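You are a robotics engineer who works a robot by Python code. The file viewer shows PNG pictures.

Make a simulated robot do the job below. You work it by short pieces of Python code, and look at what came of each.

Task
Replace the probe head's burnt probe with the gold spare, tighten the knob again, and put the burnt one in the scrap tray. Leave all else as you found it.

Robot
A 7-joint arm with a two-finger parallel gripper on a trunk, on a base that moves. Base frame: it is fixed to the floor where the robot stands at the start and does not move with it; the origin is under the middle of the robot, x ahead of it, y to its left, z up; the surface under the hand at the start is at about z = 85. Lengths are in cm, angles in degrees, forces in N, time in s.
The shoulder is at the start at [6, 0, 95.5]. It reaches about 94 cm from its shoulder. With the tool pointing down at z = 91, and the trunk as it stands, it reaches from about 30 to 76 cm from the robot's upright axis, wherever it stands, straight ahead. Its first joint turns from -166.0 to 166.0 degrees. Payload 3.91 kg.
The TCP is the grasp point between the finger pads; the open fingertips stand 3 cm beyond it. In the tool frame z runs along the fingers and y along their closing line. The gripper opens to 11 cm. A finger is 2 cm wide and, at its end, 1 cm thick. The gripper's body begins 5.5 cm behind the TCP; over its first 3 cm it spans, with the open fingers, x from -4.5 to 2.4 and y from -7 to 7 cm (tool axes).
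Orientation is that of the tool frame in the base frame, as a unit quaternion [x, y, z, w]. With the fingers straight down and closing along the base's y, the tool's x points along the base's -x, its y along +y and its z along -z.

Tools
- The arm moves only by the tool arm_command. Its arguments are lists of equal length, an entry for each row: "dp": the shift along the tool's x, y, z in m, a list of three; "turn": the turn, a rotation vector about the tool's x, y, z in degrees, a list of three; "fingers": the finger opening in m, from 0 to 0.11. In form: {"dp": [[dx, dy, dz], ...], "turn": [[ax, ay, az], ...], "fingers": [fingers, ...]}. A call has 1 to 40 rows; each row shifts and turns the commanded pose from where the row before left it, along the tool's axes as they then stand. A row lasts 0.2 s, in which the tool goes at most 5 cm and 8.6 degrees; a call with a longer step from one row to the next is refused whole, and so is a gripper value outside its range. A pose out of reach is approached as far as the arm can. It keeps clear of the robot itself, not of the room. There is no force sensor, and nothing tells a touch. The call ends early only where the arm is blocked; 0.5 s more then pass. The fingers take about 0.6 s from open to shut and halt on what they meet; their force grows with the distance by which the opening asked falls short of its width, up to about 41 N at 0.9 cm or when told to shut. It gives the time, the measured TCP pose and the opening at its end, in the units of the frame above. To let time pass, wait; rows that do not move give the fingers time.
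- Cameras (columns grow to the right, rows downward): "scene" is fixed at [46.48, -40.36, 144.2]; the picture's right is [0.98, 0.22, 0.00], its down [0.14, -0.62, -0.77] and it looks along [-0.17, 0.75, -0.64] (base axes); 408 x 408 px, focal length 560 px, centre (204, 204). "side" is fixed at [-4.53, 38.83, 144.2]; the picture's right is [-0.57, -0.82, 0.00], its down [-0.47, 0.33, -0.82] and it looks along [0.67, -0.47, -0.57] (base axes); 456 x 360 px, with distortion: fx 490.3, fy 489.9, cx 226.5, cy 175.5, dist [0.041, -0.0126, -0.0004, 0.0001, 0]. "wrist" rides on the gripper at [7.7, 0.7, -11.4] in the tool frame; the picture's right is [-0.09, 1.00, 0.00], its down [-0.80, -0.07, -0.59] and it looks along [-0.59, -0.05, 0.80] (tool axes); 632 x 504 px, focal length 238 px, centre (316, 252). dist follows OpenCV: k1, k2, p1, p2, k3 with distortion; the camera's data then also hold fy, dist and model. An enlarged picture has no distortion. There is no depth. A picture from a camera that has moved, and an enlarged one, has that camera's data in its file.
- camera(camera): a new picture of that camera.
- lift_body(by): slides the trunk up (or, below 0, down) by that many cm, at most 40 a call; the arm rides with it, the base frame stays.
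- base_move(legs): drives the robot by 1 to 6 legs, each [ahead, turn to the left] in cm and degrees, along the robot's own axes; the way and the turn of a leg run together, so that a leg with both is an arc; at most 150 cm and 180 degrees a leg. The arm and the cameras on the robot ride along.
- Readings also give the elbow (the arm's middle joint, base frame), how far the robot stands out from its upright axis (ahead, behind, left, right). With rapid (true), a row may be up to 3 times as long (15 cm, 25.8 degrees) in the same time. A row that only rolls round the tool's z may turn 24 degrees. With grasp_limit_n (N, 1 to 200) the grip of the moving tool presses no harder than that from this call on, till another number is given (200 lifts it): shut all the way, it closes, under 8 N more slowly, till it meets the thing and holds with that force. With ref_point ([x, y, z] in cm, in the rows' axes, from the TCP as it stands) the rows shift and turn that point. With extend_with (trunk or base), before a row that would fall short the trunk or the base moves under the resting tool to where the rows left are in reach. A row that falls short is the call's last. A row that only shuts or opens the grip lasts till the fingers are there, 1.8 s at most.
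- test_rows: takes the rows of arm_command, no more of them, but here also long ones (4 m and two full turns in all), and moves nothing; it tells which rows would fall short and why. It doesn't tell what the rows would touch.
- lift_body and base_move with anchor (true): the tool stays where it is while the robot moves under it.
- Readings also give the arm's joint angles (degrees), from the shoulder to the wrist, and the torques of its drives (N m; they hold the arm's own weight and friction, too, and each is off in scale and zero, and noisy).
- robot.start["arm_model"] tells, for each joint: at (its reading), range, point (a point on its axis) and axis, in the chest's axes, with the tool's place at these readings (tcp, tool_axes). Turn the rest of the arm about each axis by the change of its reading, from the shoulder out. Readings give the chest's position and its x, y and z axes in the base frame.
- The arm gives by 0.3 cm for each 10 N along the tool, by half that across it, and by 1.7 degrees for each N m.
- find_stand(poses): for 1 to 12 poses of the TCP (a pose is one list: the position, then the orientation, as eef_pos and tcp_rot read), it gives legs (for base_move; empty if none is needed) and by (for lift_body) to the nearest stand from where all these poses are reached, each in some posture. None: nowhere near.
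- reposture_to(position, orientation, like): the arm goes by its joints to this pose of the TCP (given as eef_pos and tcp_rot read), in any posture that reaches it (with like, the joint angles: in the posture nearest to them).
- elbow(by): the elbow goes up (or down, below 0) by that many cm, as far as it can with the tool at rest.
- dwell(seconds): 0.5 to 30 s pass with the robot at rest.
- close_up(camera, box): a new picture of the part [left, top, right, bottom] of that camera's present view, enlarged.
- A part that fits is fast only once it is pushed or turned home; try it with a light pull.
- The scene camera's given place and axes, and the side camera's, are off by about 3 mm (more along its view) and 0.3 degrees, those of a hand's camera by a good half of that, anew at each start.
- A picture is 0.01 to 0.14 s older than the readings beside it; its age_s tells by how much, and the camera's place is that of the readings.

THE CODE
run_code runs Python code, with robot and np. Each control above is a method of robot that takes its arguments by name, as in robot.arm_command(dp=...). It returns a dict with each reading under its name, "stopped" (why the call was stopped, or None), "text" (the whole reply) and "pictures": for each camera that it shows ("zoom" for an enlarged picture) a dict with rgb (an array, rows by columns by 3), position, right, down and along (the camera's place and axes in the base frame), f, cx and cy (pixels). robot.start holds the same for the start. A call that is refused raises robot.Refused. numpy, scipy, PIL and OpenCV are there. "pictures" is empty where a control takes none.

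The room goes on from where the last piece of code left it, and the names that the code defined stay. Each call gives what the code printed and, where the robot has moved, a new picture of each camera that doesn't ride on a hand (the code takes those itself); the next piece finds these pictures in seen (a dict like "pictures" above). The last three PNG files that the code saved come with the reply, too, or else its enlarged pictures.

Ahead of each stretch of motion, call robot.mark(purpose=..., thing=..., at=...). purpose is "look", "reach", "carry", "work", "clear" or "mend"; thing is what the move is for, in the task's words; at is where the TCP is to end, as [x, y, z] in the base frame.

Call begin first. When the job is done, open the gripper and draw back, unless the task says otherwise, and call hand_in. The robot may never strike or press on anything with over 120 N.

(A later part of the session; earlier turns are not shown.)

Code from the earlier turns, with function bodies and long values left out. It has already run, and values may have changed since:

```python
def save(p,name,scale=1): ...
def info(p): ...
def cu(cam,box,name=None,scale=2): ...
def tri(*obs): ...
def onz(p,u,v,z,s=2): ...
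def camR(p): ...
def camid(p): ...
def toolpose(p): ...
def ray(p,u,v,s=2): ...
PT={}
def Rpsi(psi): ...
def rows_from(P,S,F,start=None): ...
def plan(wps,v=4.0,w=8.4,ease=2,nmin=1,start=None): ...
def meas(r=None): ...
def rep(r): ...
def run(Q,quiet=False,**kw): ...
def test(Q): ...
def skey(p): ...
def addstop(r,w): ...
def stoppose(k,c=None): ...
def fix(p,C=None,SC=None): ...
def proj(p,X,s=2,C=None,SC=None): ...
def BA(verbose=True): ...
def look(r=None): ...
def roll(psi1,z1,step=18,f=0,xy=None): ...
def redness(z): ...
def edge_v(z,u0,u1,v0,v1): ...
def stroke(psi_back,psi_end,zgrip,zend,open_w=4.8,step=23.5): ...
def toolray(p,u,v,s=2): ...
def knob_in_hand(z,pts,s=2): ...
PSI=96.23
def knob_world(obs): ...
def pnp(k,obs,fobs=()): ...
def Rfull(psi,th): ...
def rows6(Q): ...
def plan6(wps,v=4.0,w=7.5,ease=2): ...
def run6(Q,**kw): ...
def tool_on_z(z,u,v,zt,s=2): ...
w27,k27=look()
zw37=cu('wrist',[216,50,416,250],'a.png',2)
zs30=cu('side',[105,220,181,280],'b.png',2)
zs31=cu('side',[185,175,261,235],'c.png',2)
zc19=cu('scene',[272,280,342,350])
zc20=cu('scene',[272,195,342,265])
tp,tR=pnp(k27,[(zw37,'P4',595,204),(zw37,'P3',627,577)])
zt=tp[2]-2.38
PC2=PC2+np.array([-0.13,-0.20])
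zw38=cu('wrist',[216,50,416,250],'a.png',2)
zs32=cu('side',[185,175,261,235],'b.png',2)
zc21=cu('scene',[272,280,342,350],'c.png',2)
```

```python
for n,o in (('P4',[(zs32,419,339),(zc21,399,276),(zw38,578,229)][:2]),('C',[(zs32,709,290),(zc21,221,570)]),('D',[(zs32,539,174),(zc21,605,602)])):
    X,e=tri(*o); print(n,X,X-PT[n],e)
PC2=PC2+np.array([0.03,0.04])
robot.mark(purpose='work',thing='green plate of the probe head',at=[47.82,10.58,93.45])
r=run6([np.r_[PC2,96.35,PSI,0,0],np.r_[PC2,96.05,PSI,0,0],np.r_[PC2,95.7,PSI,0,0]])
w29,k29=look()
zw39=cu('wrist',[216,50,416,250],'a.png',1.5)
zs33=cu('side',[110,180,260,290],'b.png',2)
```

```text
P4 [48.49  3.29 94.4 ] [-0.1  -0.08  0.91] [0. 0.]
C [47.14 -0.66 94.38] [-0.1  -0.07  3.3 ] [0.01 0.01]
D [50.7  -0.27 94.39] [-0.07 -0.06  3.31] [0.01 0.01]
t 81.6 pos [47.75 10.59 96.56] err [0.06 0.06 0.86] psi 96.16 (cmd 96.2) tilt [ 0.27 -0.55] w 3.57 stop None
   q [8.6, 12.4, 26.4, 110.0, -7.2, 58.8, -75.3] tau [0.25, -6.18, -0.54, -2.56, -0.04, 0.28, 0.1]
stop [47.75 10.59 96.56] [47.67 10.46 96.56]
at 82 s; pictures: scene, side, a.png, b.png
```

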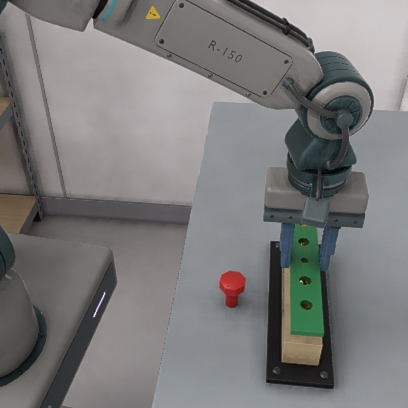

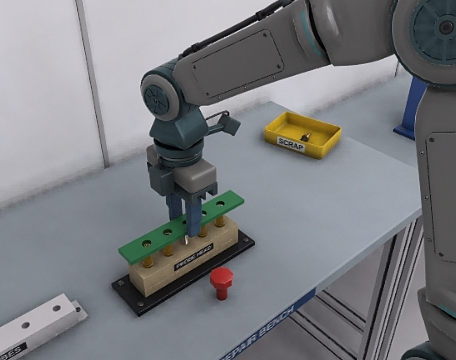

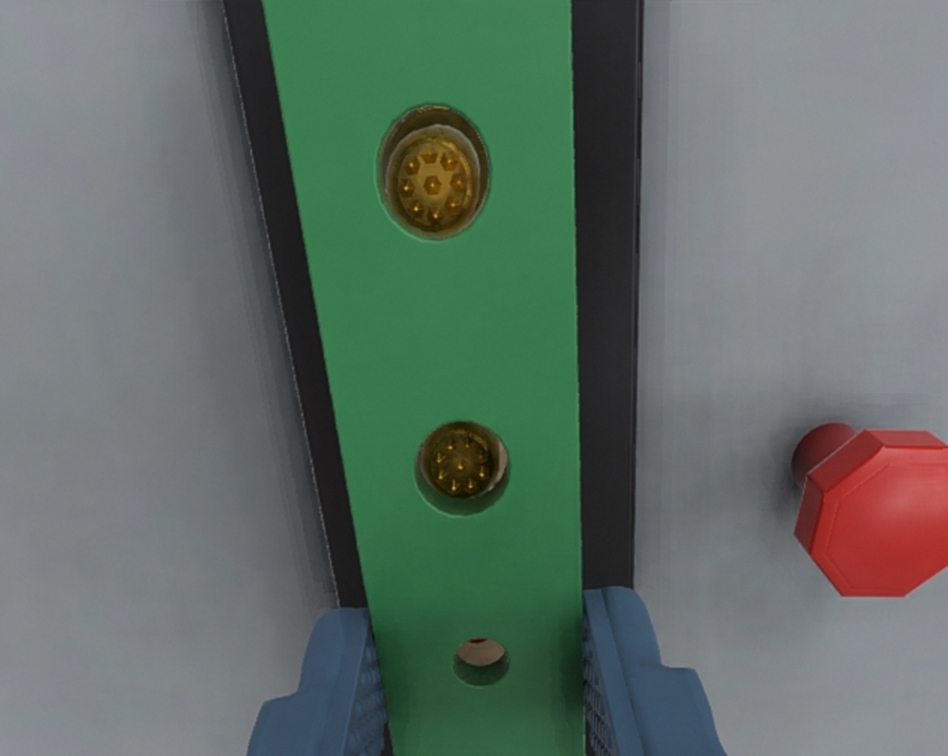

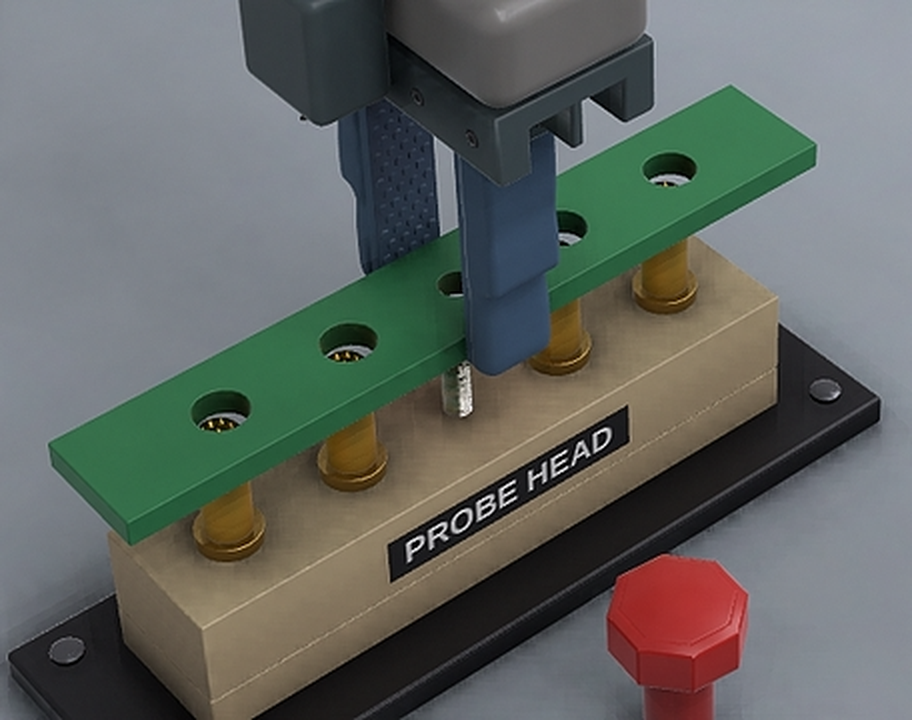

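```python
zs34=cu('side',[185,175,261,235],'a.png',2)
zc22=cu('scene',[272,280,342,350],'b.png',2)
zw40=cu('wrist',[254,50,360,135],'c.png',2)
```

```text
at 82 s; pictures: a.png, b.png, c.png
```

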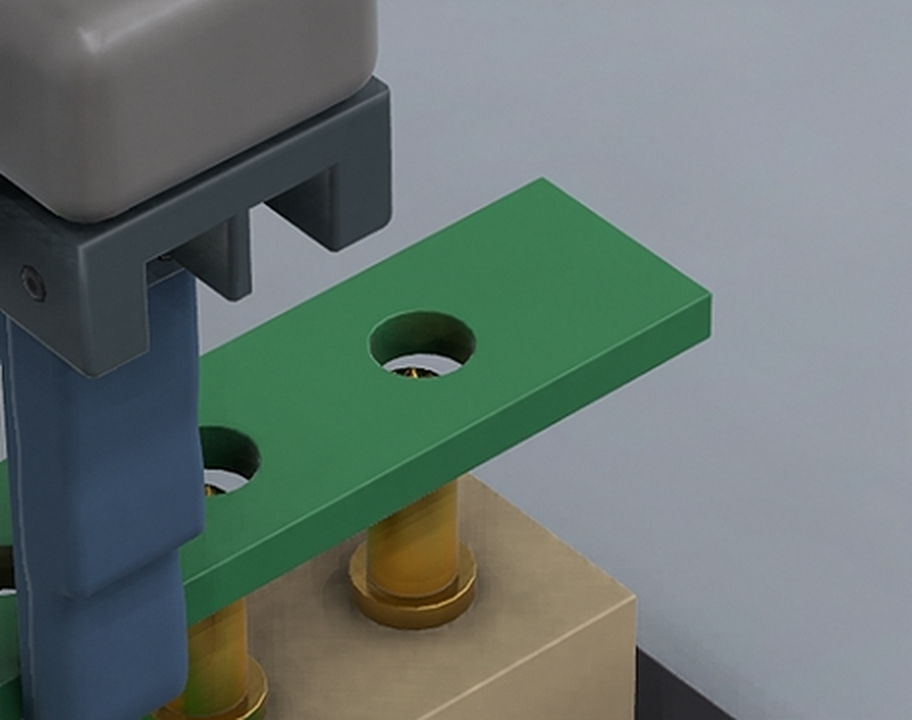

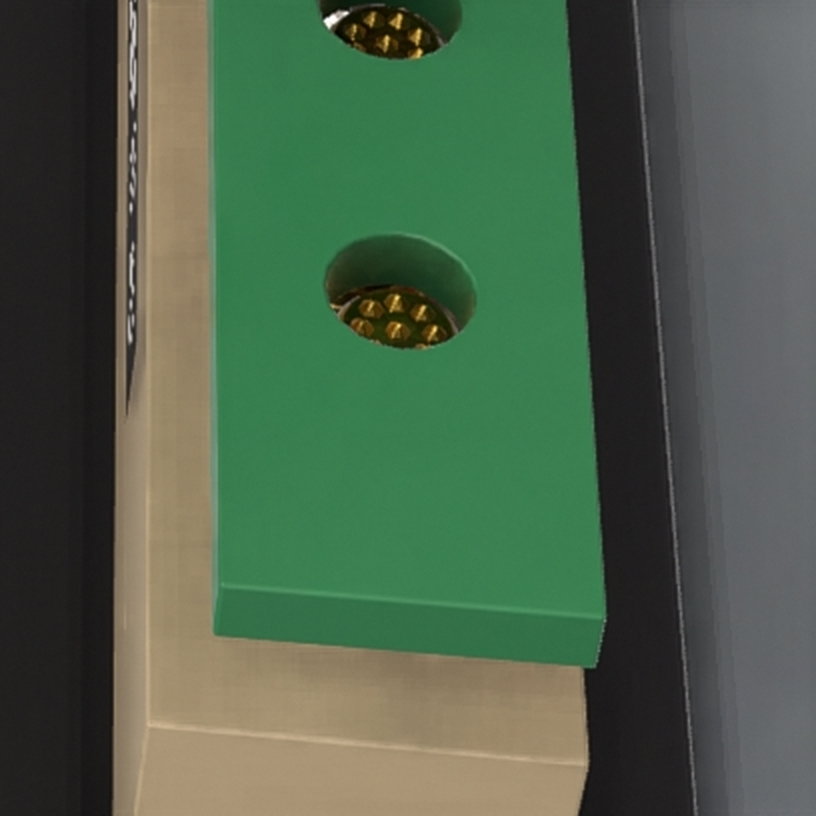

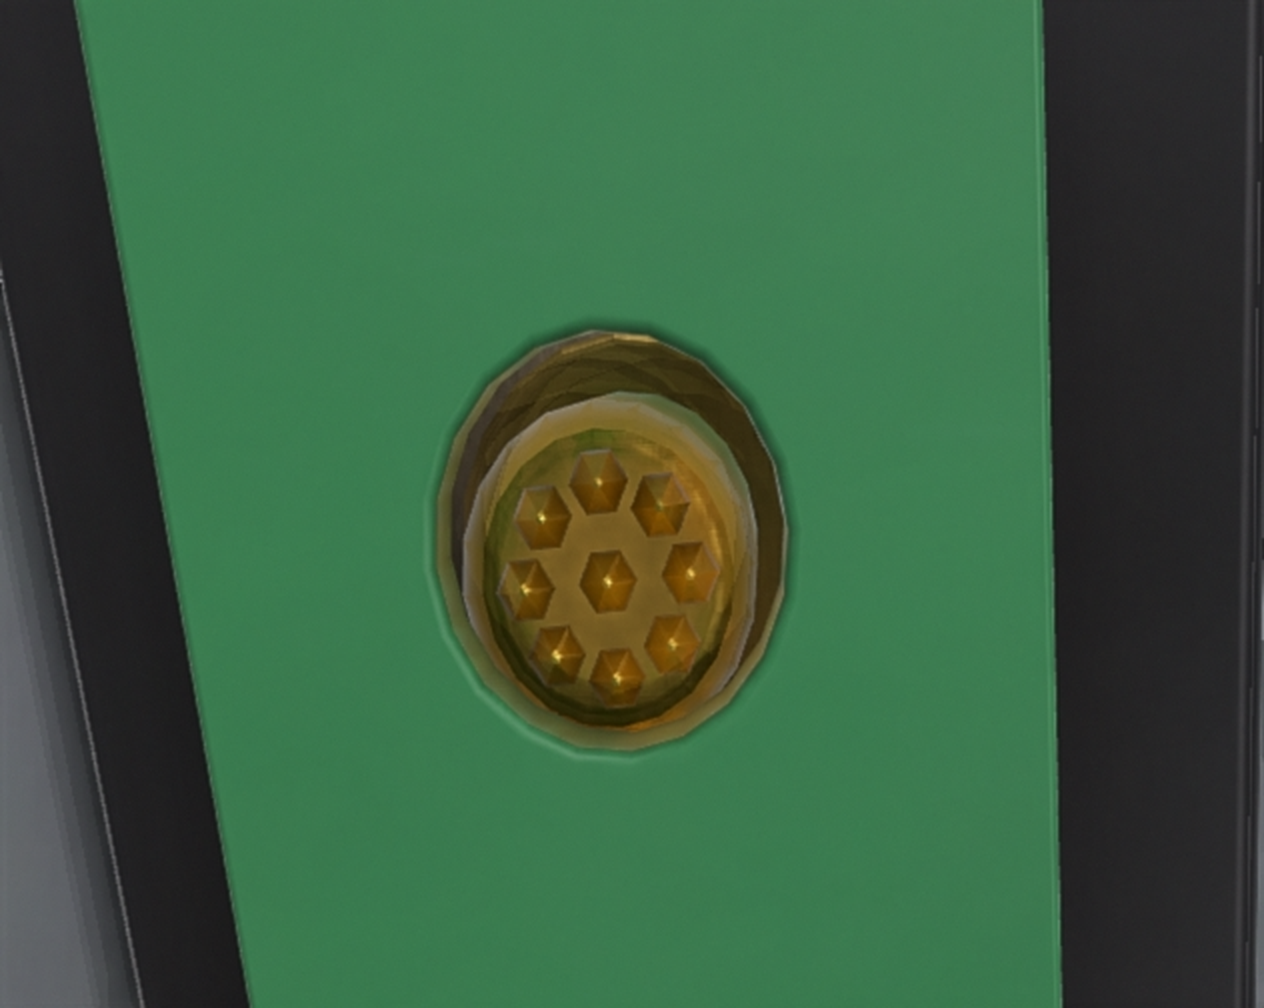

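```python
for n,o in (('P4',[(zs34,422,344),(zc22,400,291)]),('C',[(zs34,711,295),(zc22,222,585)]),('D',[(zs34,542,178),(zc22,606,617)])):
    X,e=tri(*o); print(n,X,X-PT[n],e)
print('A,B',onz(zs33,130,524,94.25)-PT['A'],onz(zs33,50,446,94.25)-PT['B'],'C,D',onz(zs33,817,146,94.25)-PT['C'],onz(zs33,731,85,94.25)-PT['D'])
print('hole-probe',onz(zw40,612,540,93.5)-onz(zw40,608,581,93.48), 'hole dia',np.linalg.norm(onz(zw40,437,540,93.5)-onz(zw40,788,530,93.5)),'probe dia',np.linalg.norm(onz(zw40,463,570,93.2)-onz(zw40,756,560,93.2)))
```

```text
P4 [48.52  3.22 94.26] [-0.07 -0.15  0.77] [0. 0.]
C [47.17 -0.72 94.24] [-0.07 -0.13  3.16] [0.01 0.01]
D [50.73 -0.34 94.27] [-0.04 -0.13  3.19] [0.01 0.01]
A,B [-0.23 -0.12  3.13] [-0.26 -0.09  3.14] C,D [-0.15 -0.11  3.17] [-0.04 -0.17  3.17]
hole-probe [-0.02 -0.15  0.02] hole dia 1.5201699031130451 probe dia 1.302220848371171
at 82 s; pictures: none, as the robot has not moved
```

```python
robot.mark(purpose='mend',thing='green plate of the probe head',at=[47.82,10.58,96.3])
P1_=PC2+np.array([0.07,0.11])
r=run6([np.r_[PC2,96.3,PSI,0,0],np.r_[P1_,96.35,PSI,0,0],np.r_[P1_,96.25,PSI,0,0],np.r_[P1_,96.15,PSI,0,0]]); PC2=P1_
w30,k30=look()
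zs35=cu('side',[185,175,261,235],'a.png',2)
zc23=cu('scene',[272,280,342,350],'b.png',2)
zw41=cu('wrist',[254,50,360,135],'c.png',1.5)
```

```text
t 82.8 pos [47.89 10.44 96.52] err [ 0.13 -0.2   0.37] psi 96.00 (cmd 96.2) tilt [ 0.11 -0.56] w 3.57 stop None
   q [8.5, 12.7, 26.3, 109.6, -7.2, 59.3, -75.1] tau [0.01, -8.95, -0.05, -6.13, -0.17, -0.18, 0.07]
stop [47.89 10.44 96.52] [47.69 10.56 96.56]
at 83 s; pictures: scene, side, a.png, b.png, c.png
```

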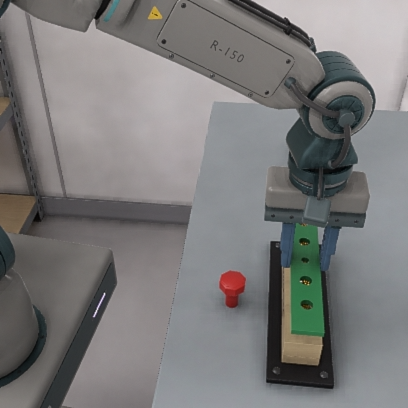

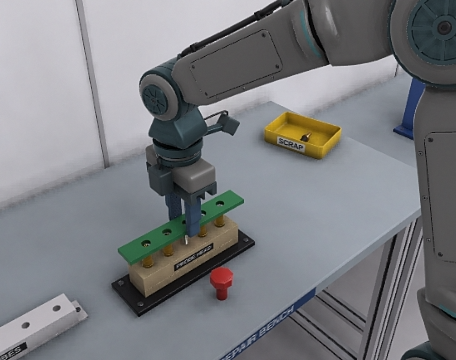

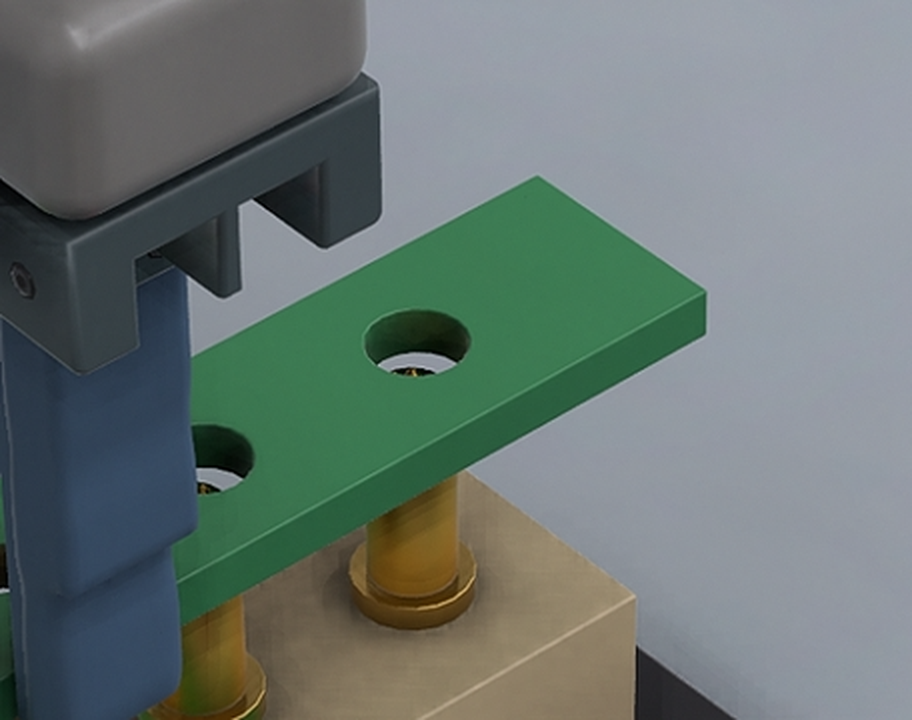

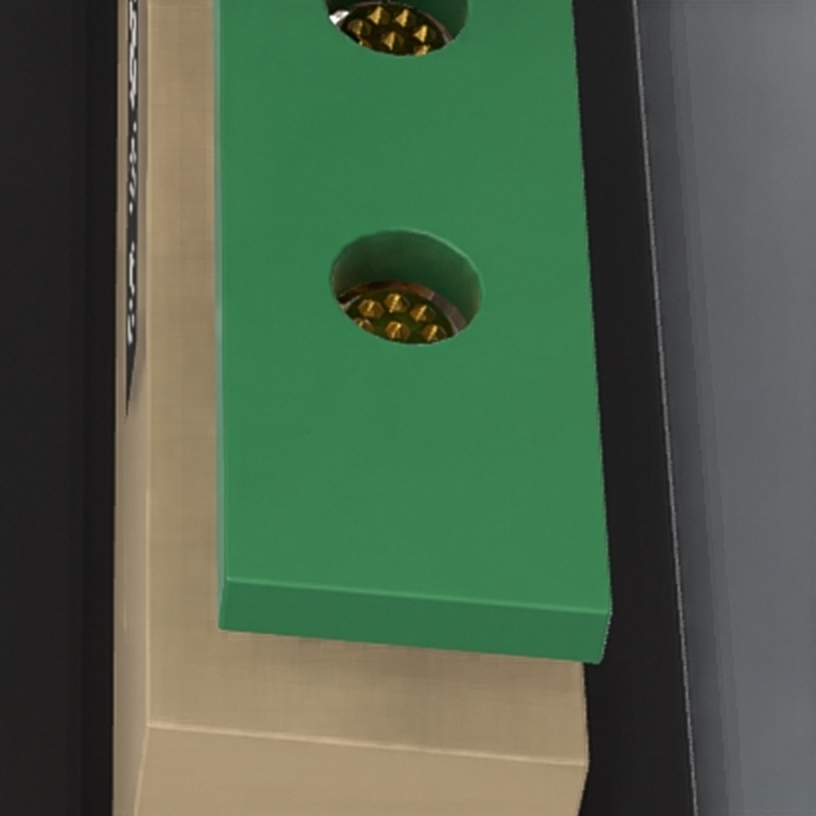

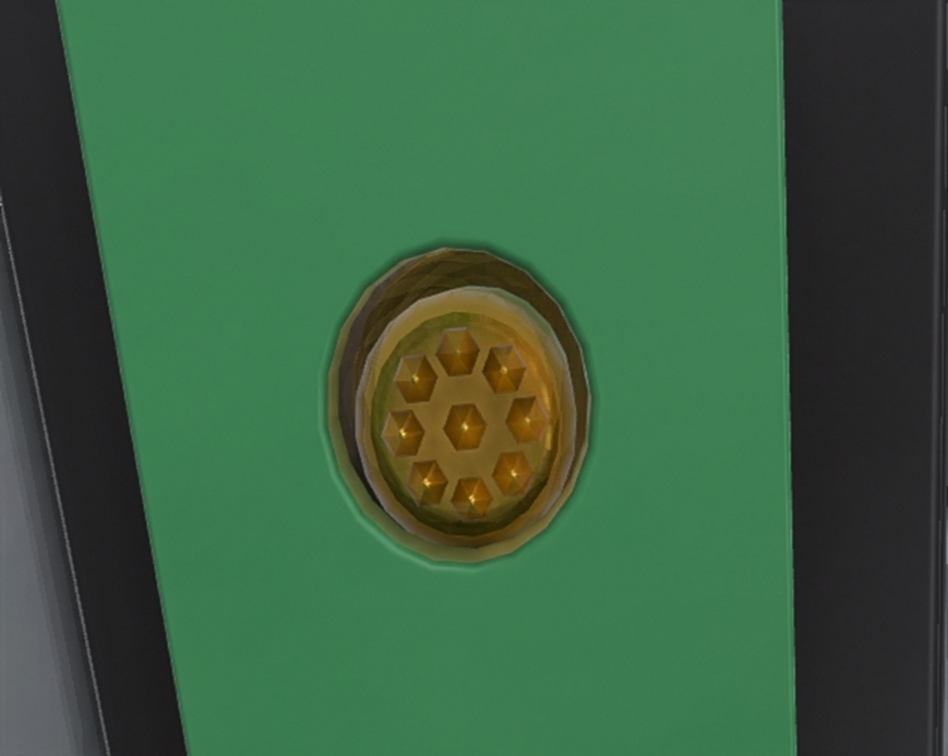

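```python
P1_=PC2+np.array([-0.02,0.12])
r=run6([np.r_[PC2+[-0.01,0.06],96.3,PSI,0,0],np.r_[P1_,96.3,PSI,0,0],np.r_[P1_,96.1,PSI,0,0]]); PC2=P1_
w31,k31=look()
zs36=cu('side',[110,180,260,290],'a.png',2)
zc24=cu('scene',[272,280,342,350],'b.png',2)
zw42=cu('wrist',[254,50,360,135],'c.png',1.5)
```

```text
t 83.6 pos [47.87 10.47 96.52] err [ 0.13 -0.29  0.42] psi 96.00 (cmd 96.2) tilt [ 0.03 -0.49] w 3.57 stop None
   q [8.5, 12.7, 26.4, 109.7, -7.1, 59.2, -75.1] tau [-0.15, -9.26, 0.31, -5.62, -0.06, 0.07, 0.09]
stop [47.87 10.47 96.52] [47.66 10.6  96.57]
at 84 s; pictures: scene, side, a.png, b.png, c.png
```

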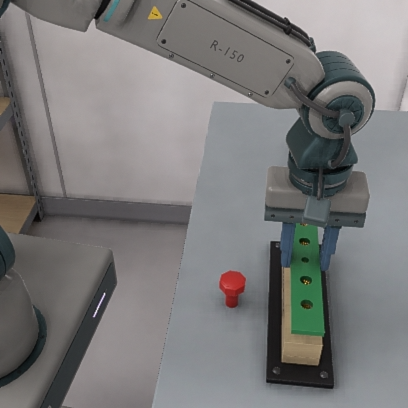

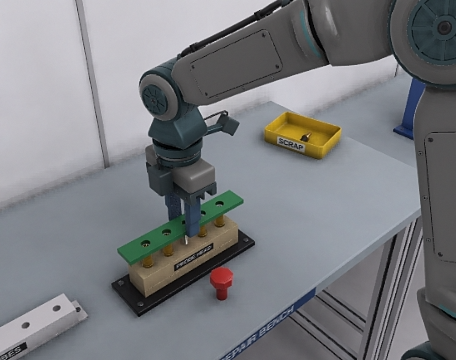

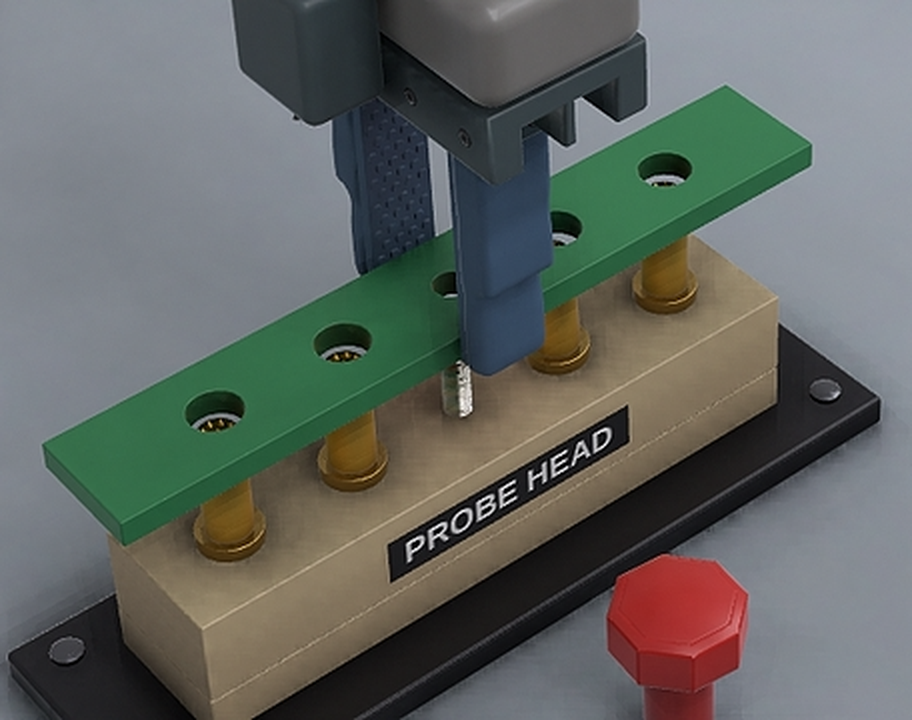

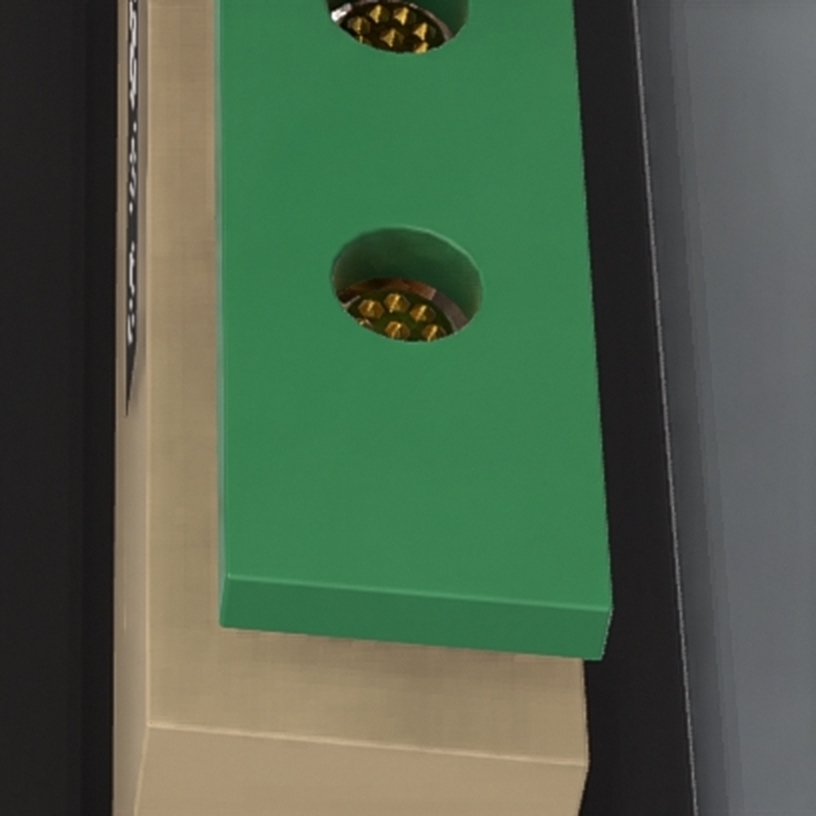

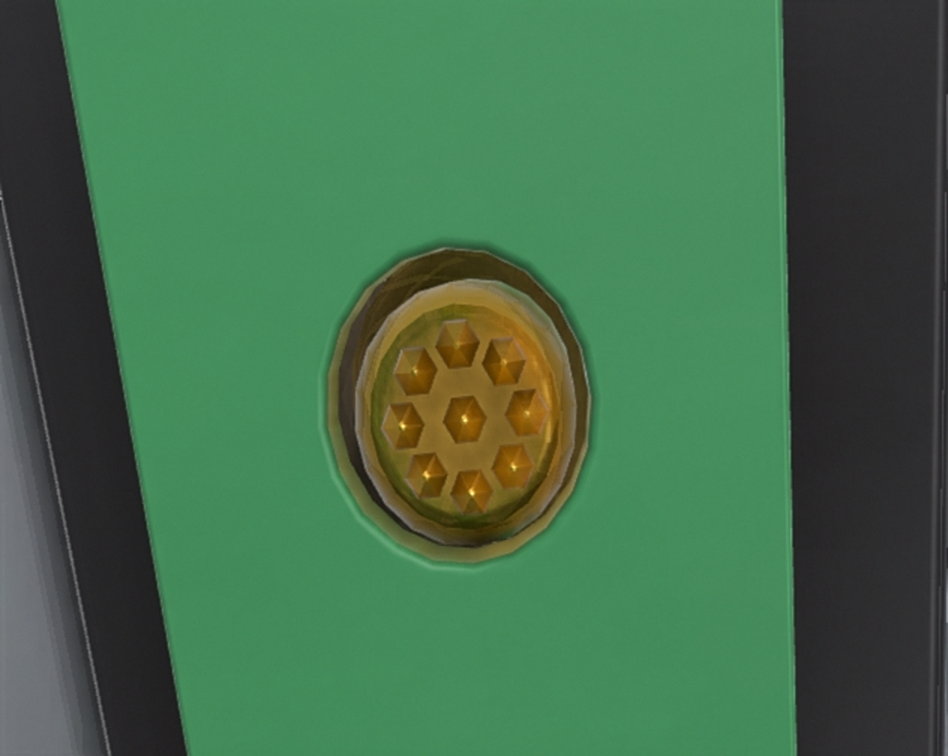

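```python
zw43=cu('wrist',[258,130,364,215],'a.png',2)
zc25=cu('scene',[272,232,342,302],'b.png',2)
zs37=cu('side',[125,210,201,270],'c.png',2)
```

```text
at 84 s; pictures: a.png, b.png, c.png
```

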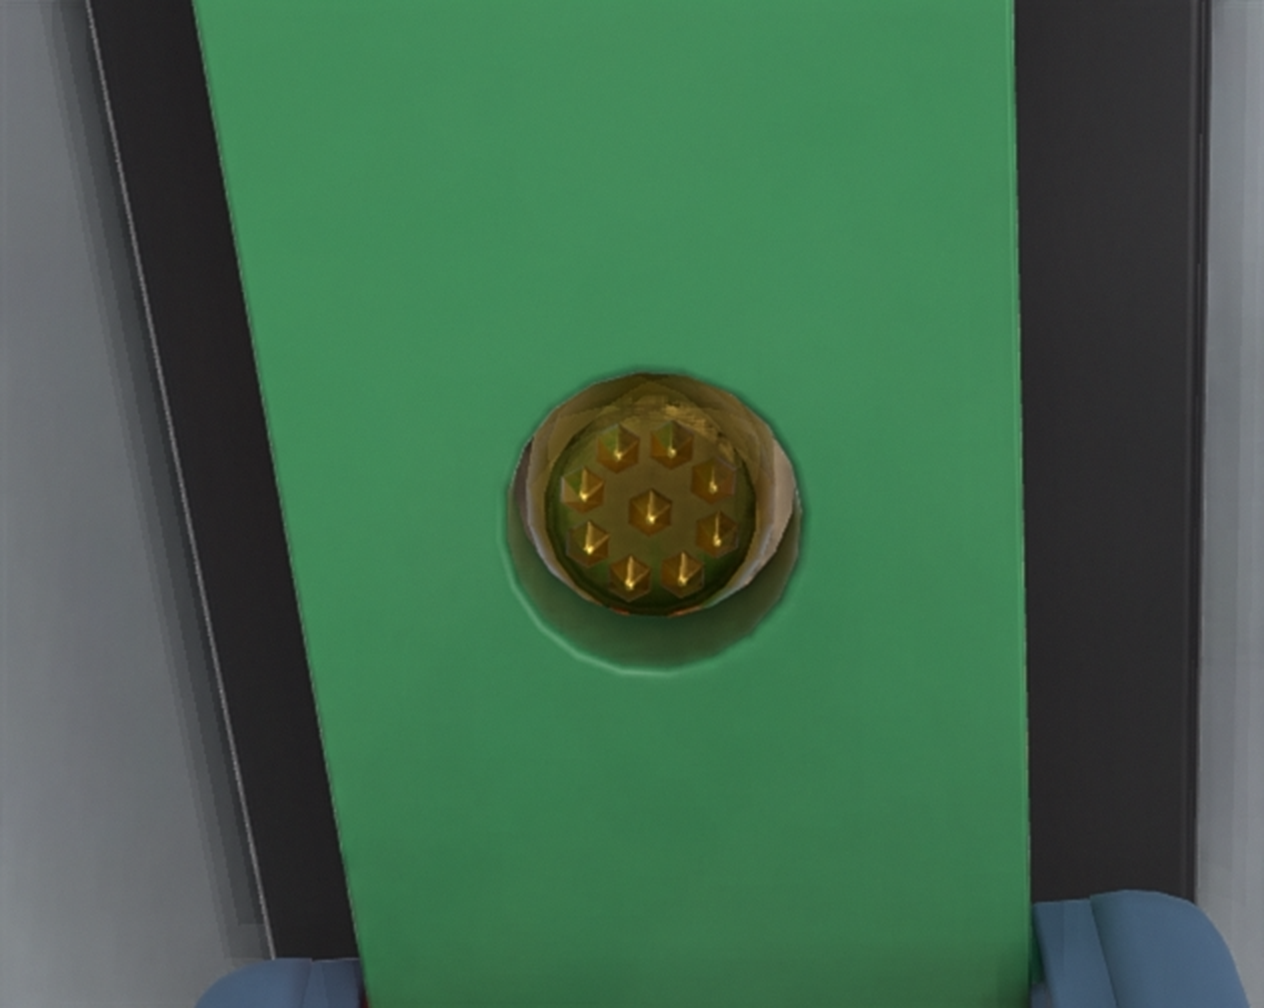

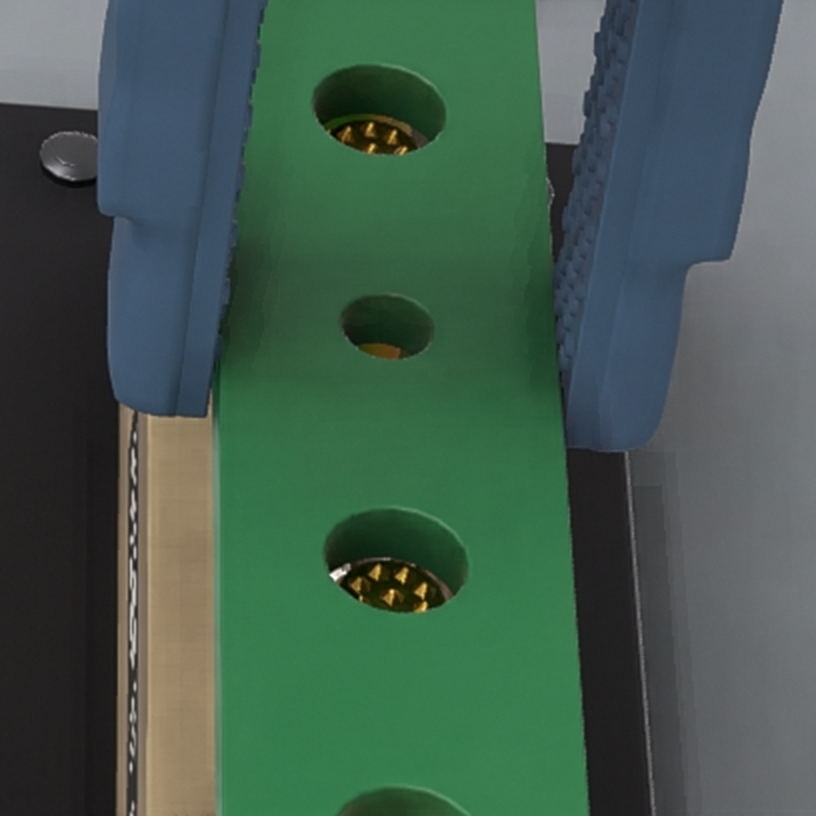

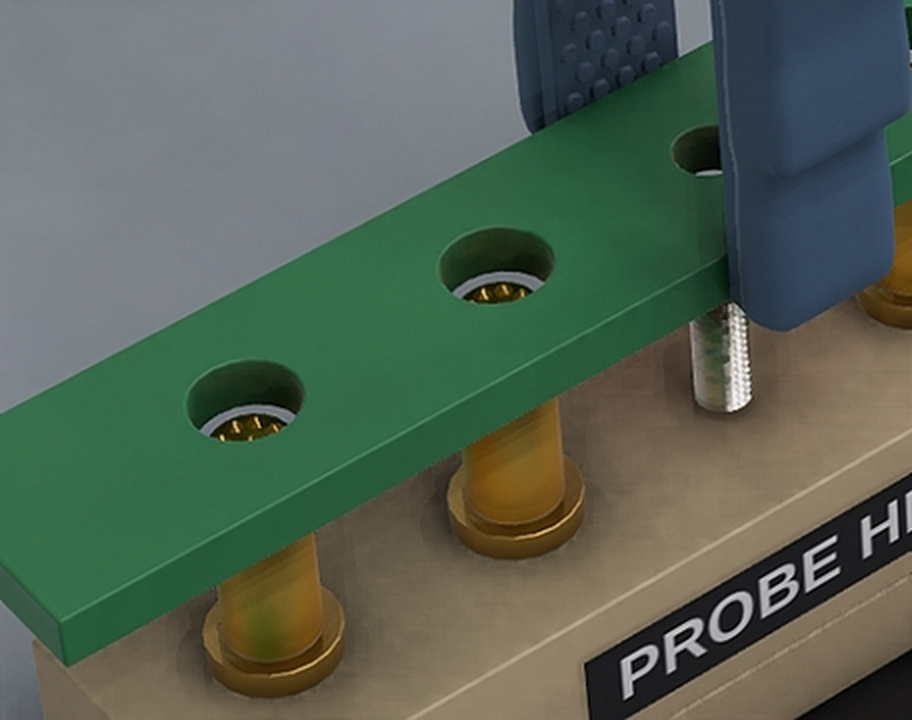

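```python
PC2=PC2+np.array([-0.01,-0.08])
r=run6([np.r_[PC2,96.45,PSI,0,0],np.r_[PC2,96.58,PSI,0,0]])
w32,k32=look()
zw44=cu('wrist',[258,130,364,215],'a.png',2)
zc26=cu('scene',[272,280,342,350],'b.png',2)
zw45=cu('wrist',[254,50,360,135],'c.png',1.5)
```

```text
t 84.3 pos [47.81 10.67 96.78] err [ 0.08 -0.01  0.2 ] psi 96.00 (cmd 96.2) tilt [ 0.01 -0.16] w 3.57 stop None
   q [8.8, 12.5, 26.4, 109.6, -6.5, 59.5, -75.8] tau [0.35, -12.82, 0.77, -8.13, -0.18, 0.19, 0.07]
stop [47.81 10.67 96.78] [47.65 10.6  96.77]
at 84 s; pictures: scene, side, a.png, b.png, c.png
```

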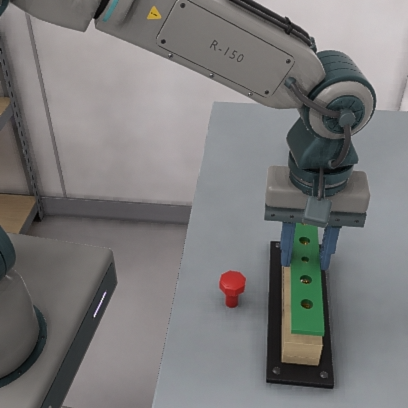

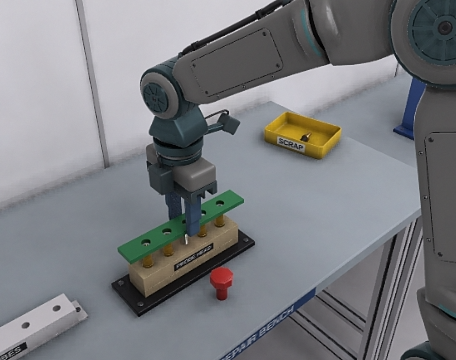

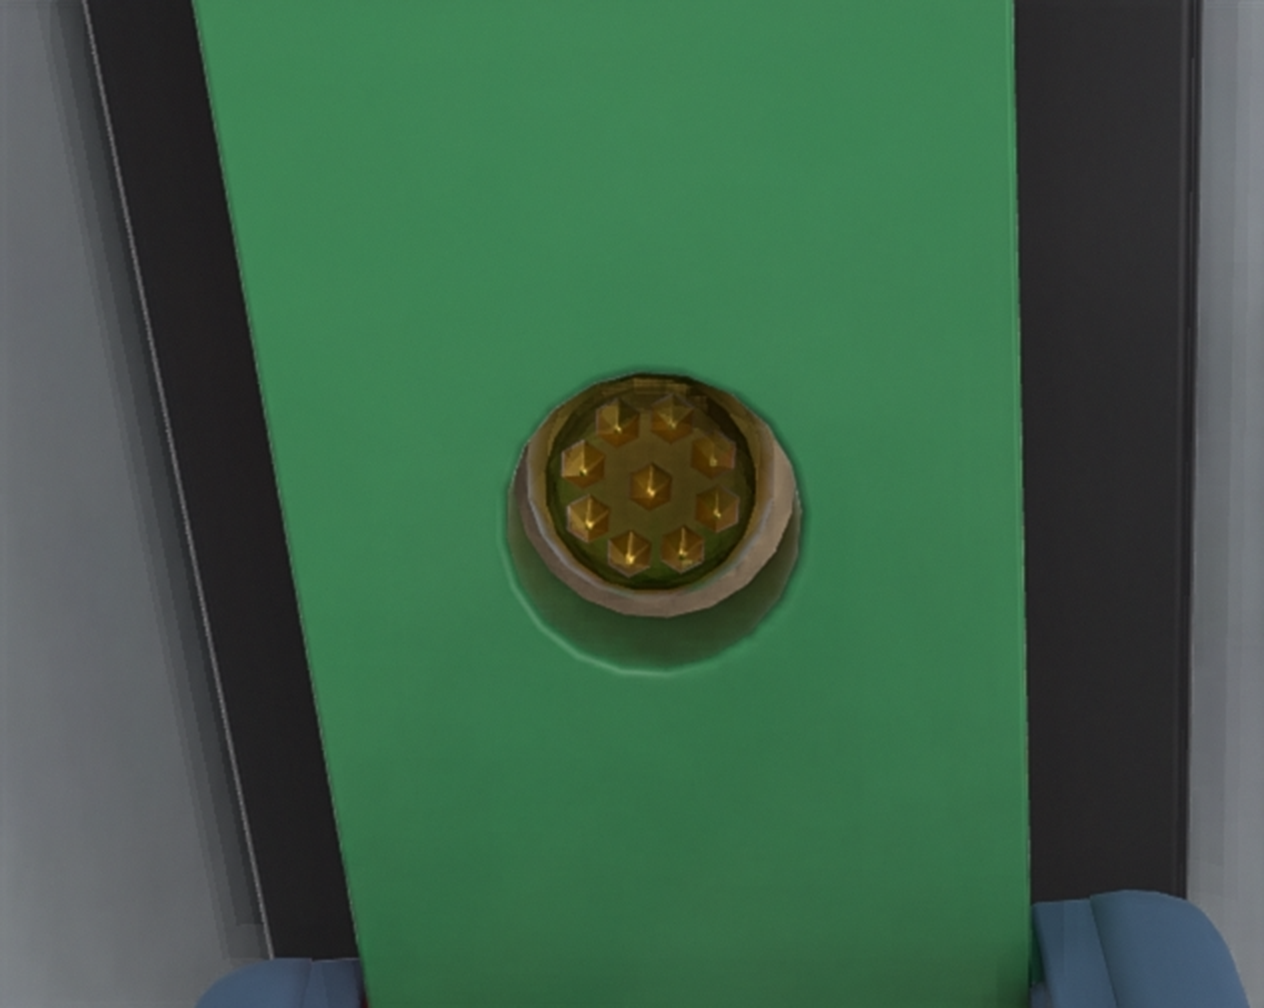

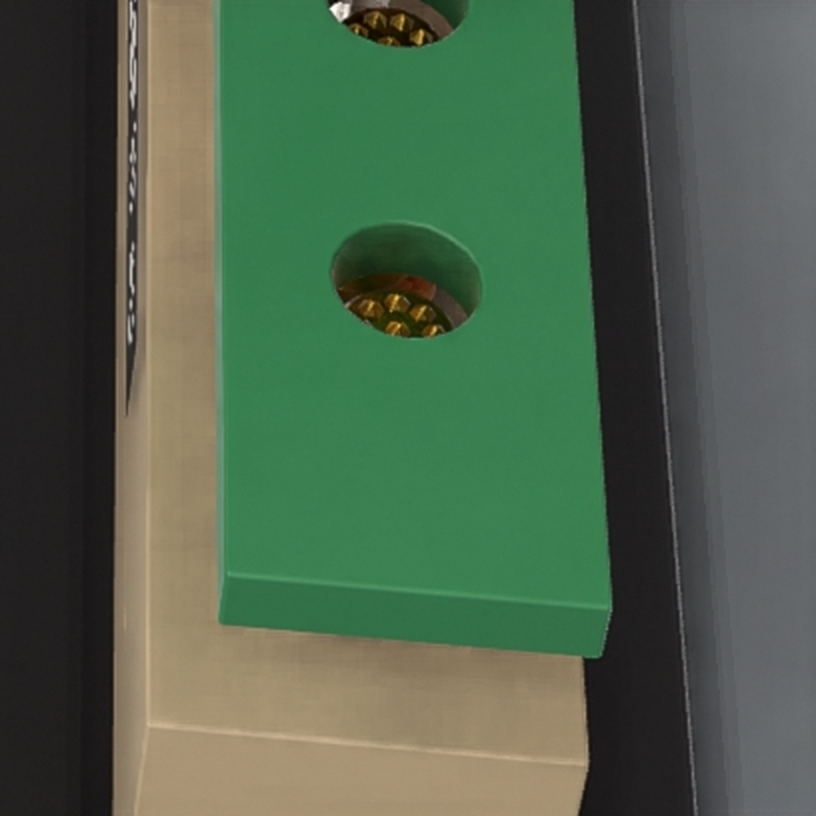

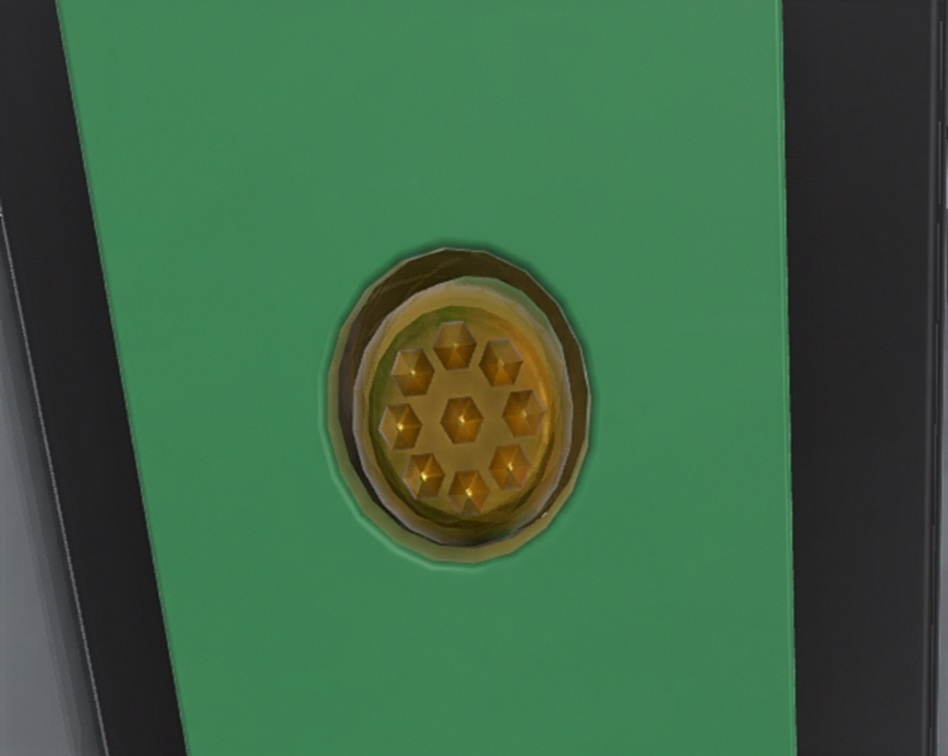

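```python
PC2=PC2+np.array([-0.005,0.075])
r=run6([np.r_[PC2,96.56,PSI,0,0],np.r_[PC2,96.53,PSI,0,0]])
w33,k33=look()
zw46=cu('wrist',[258,130,364,215],'a.png',1.5)
zw47=cu('wrist',[254,50,360,135],'c.png',1.5)
```

```text
t 84.8 pos [47.89 10.91 96.62] err [0.17 0.16 0.09] psi 96.00 (cmd 96.2) tilt [ 0.01 -0.16] w 3.57 stop None
   q [8.7, 12.5, 26.4, 109.6, -6.5, 59.5, -75.5] tau [0.08, -12.3, 0.56, -7.82, -0.2, 0.17, 0.08]
stop [47.89 10.91 96.62] [47.72 10.82 96.68]
at 85 s; pictures: scene, side, a.png, c.png
```

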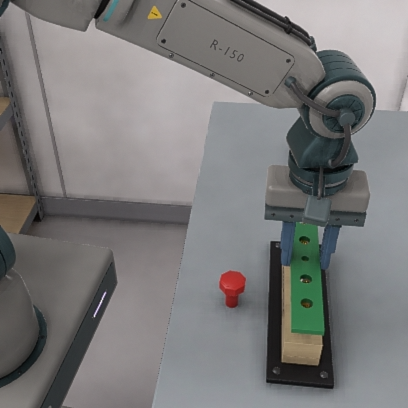

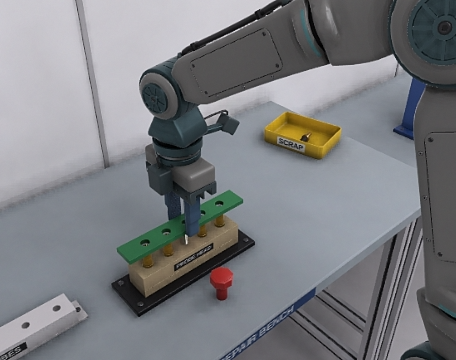

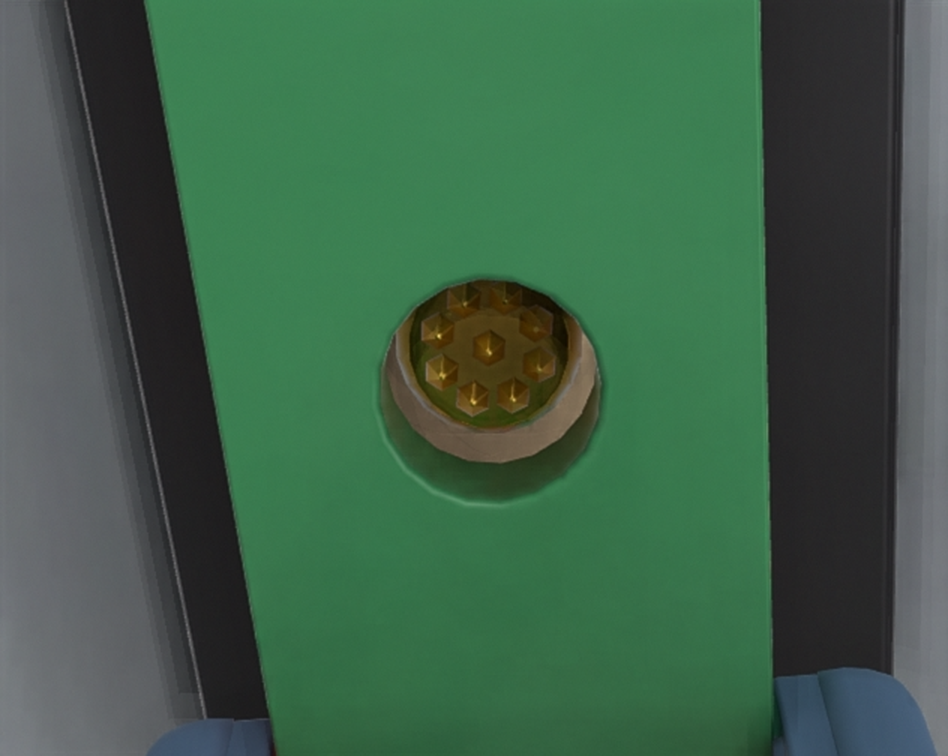

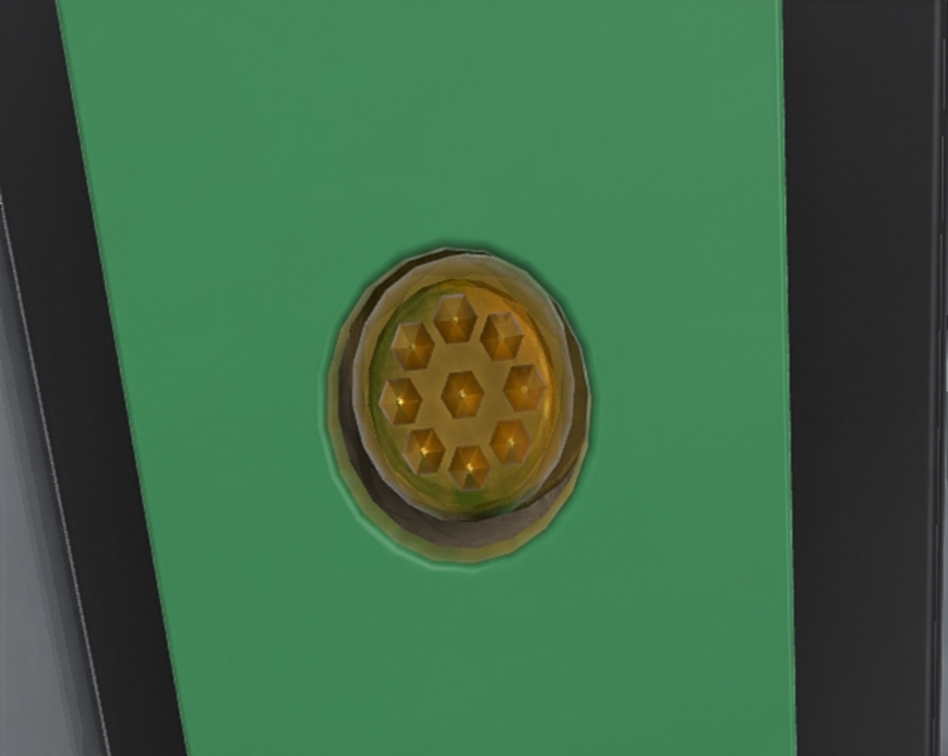

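```python
robot.mark(purpose='work',thing='green plate of the probe head',at=[47.82,10.58,93.45])
r=run6([np.r_[PC2+[0,-0.01],96.3,PSI,0,0],np.r_[PC2+[0,-0.01],96.1,PSI,0,0],np.r_[PC2+[0,-0.01],95.9,PSI,0,0]])
w34,k34=look()
zs38=cu('side',[110,180,260,290],'a.png',2)
zw48=cu('wrist',[254,50,360,135],'c.png',1.5)
```

```text
t 85.9 pos [47.82 10.69 95.97] err [ 0.1  -0.05  0.07] psi 96.00 (cmd 96.2) tilt [ 0.01 -0.16] w 3.57 stop None
   q [8.7, 12.9, 26.3, 110.3, -6.8, 58.4, -75.4] tau [0.6, -12.34, 0.49, -7.67, -0.14, 0.13, 0.02]
stop [47.82 10.69 95.97] [47.67 10.7  95.9 ]
at 86 s; pictures: scene, side, a.png, c.png
```

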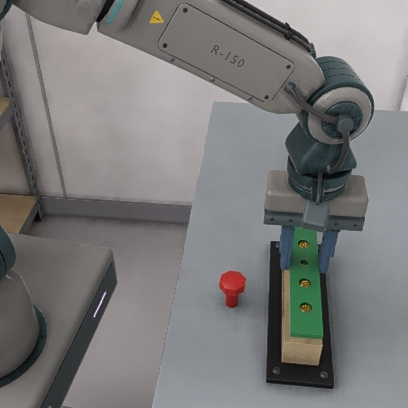

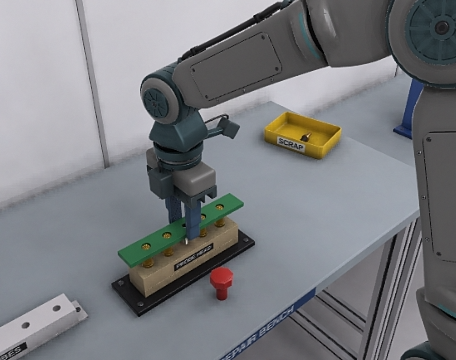

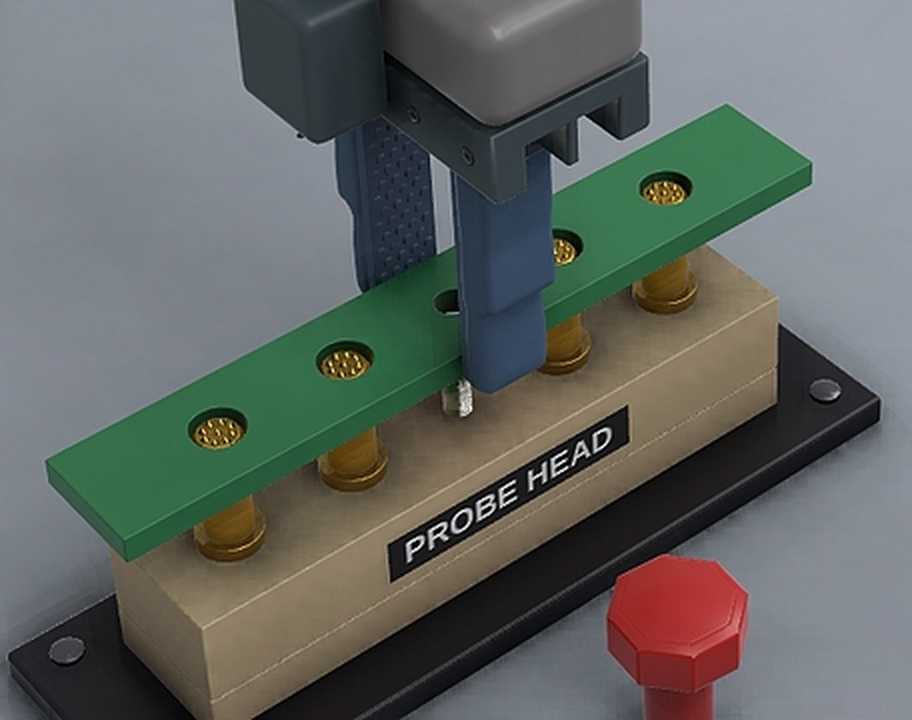

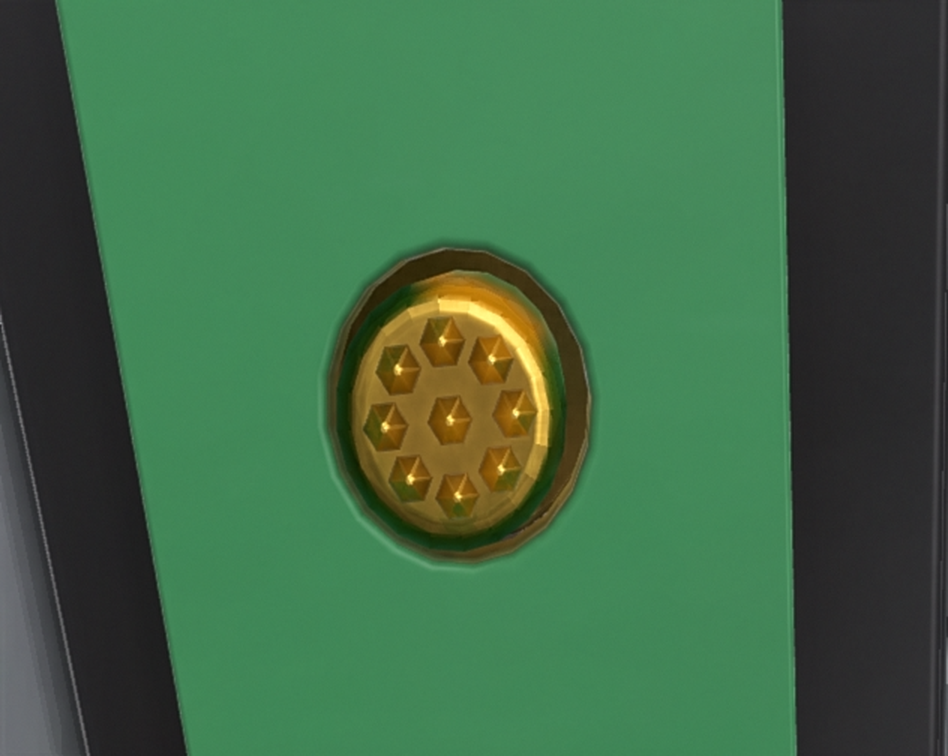

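```python
PC2=PC2+np.array([0.03,0.0])
r=run6([np.r_[PC2,95.6,PSI,0,0],np.r_[PC2,95.25,PSI,0,0]])
if r['eef_pos'][2]-95.25<0.3 and r['joint torques'][1]<-11:
    r=run6([np.r_[PC2,94.7,PSI,0,0],np.r_[PC2,94.0,PSI,0,0],np.r_[PC2,93.5,PSI,0,0],np.r_[PC2,93.2,PSI,0,0]])
w35,k35=look()
zs39=cu('side',[110,180,260,290],'a.png',2)
zw49=cu('wrist',[216,50,416,250],'c.png',1.5)
```

```text
t 86.6 pos [47.74 10.7  95.32] err [-0.01 -0.05  0.07] psi 96.00 (cmd 96.2) tilt [ 0.01 -0.16] w 3.57 stop None
   q [8.4, 13.5, 26.3, 110.8, -7.2, 57.4, -75.0] tau [0.49, -13.04, 0.63, -7.68, -0.15, 0.13, 0.07]
t 87.6 pos [47.79 10.57 93.4 ] err [ 0.04 -0.18  0.2 ] psi 96.00 (cmd 96.2) tilt [ 0.01 -0.16] w 3.57 stop None
   q [8.1, 15.0, 25.9, 112.3, -8.1, 54.5, -74.3] tau [0.07, -10.67, 0.85, -6.04, 0.06, 0.01, 0.09]
stop [47.79 10.57 93.4 ] [47.74 10.67 93.47]
at 88 s; pictures: scene, side, a.png, c.png
```

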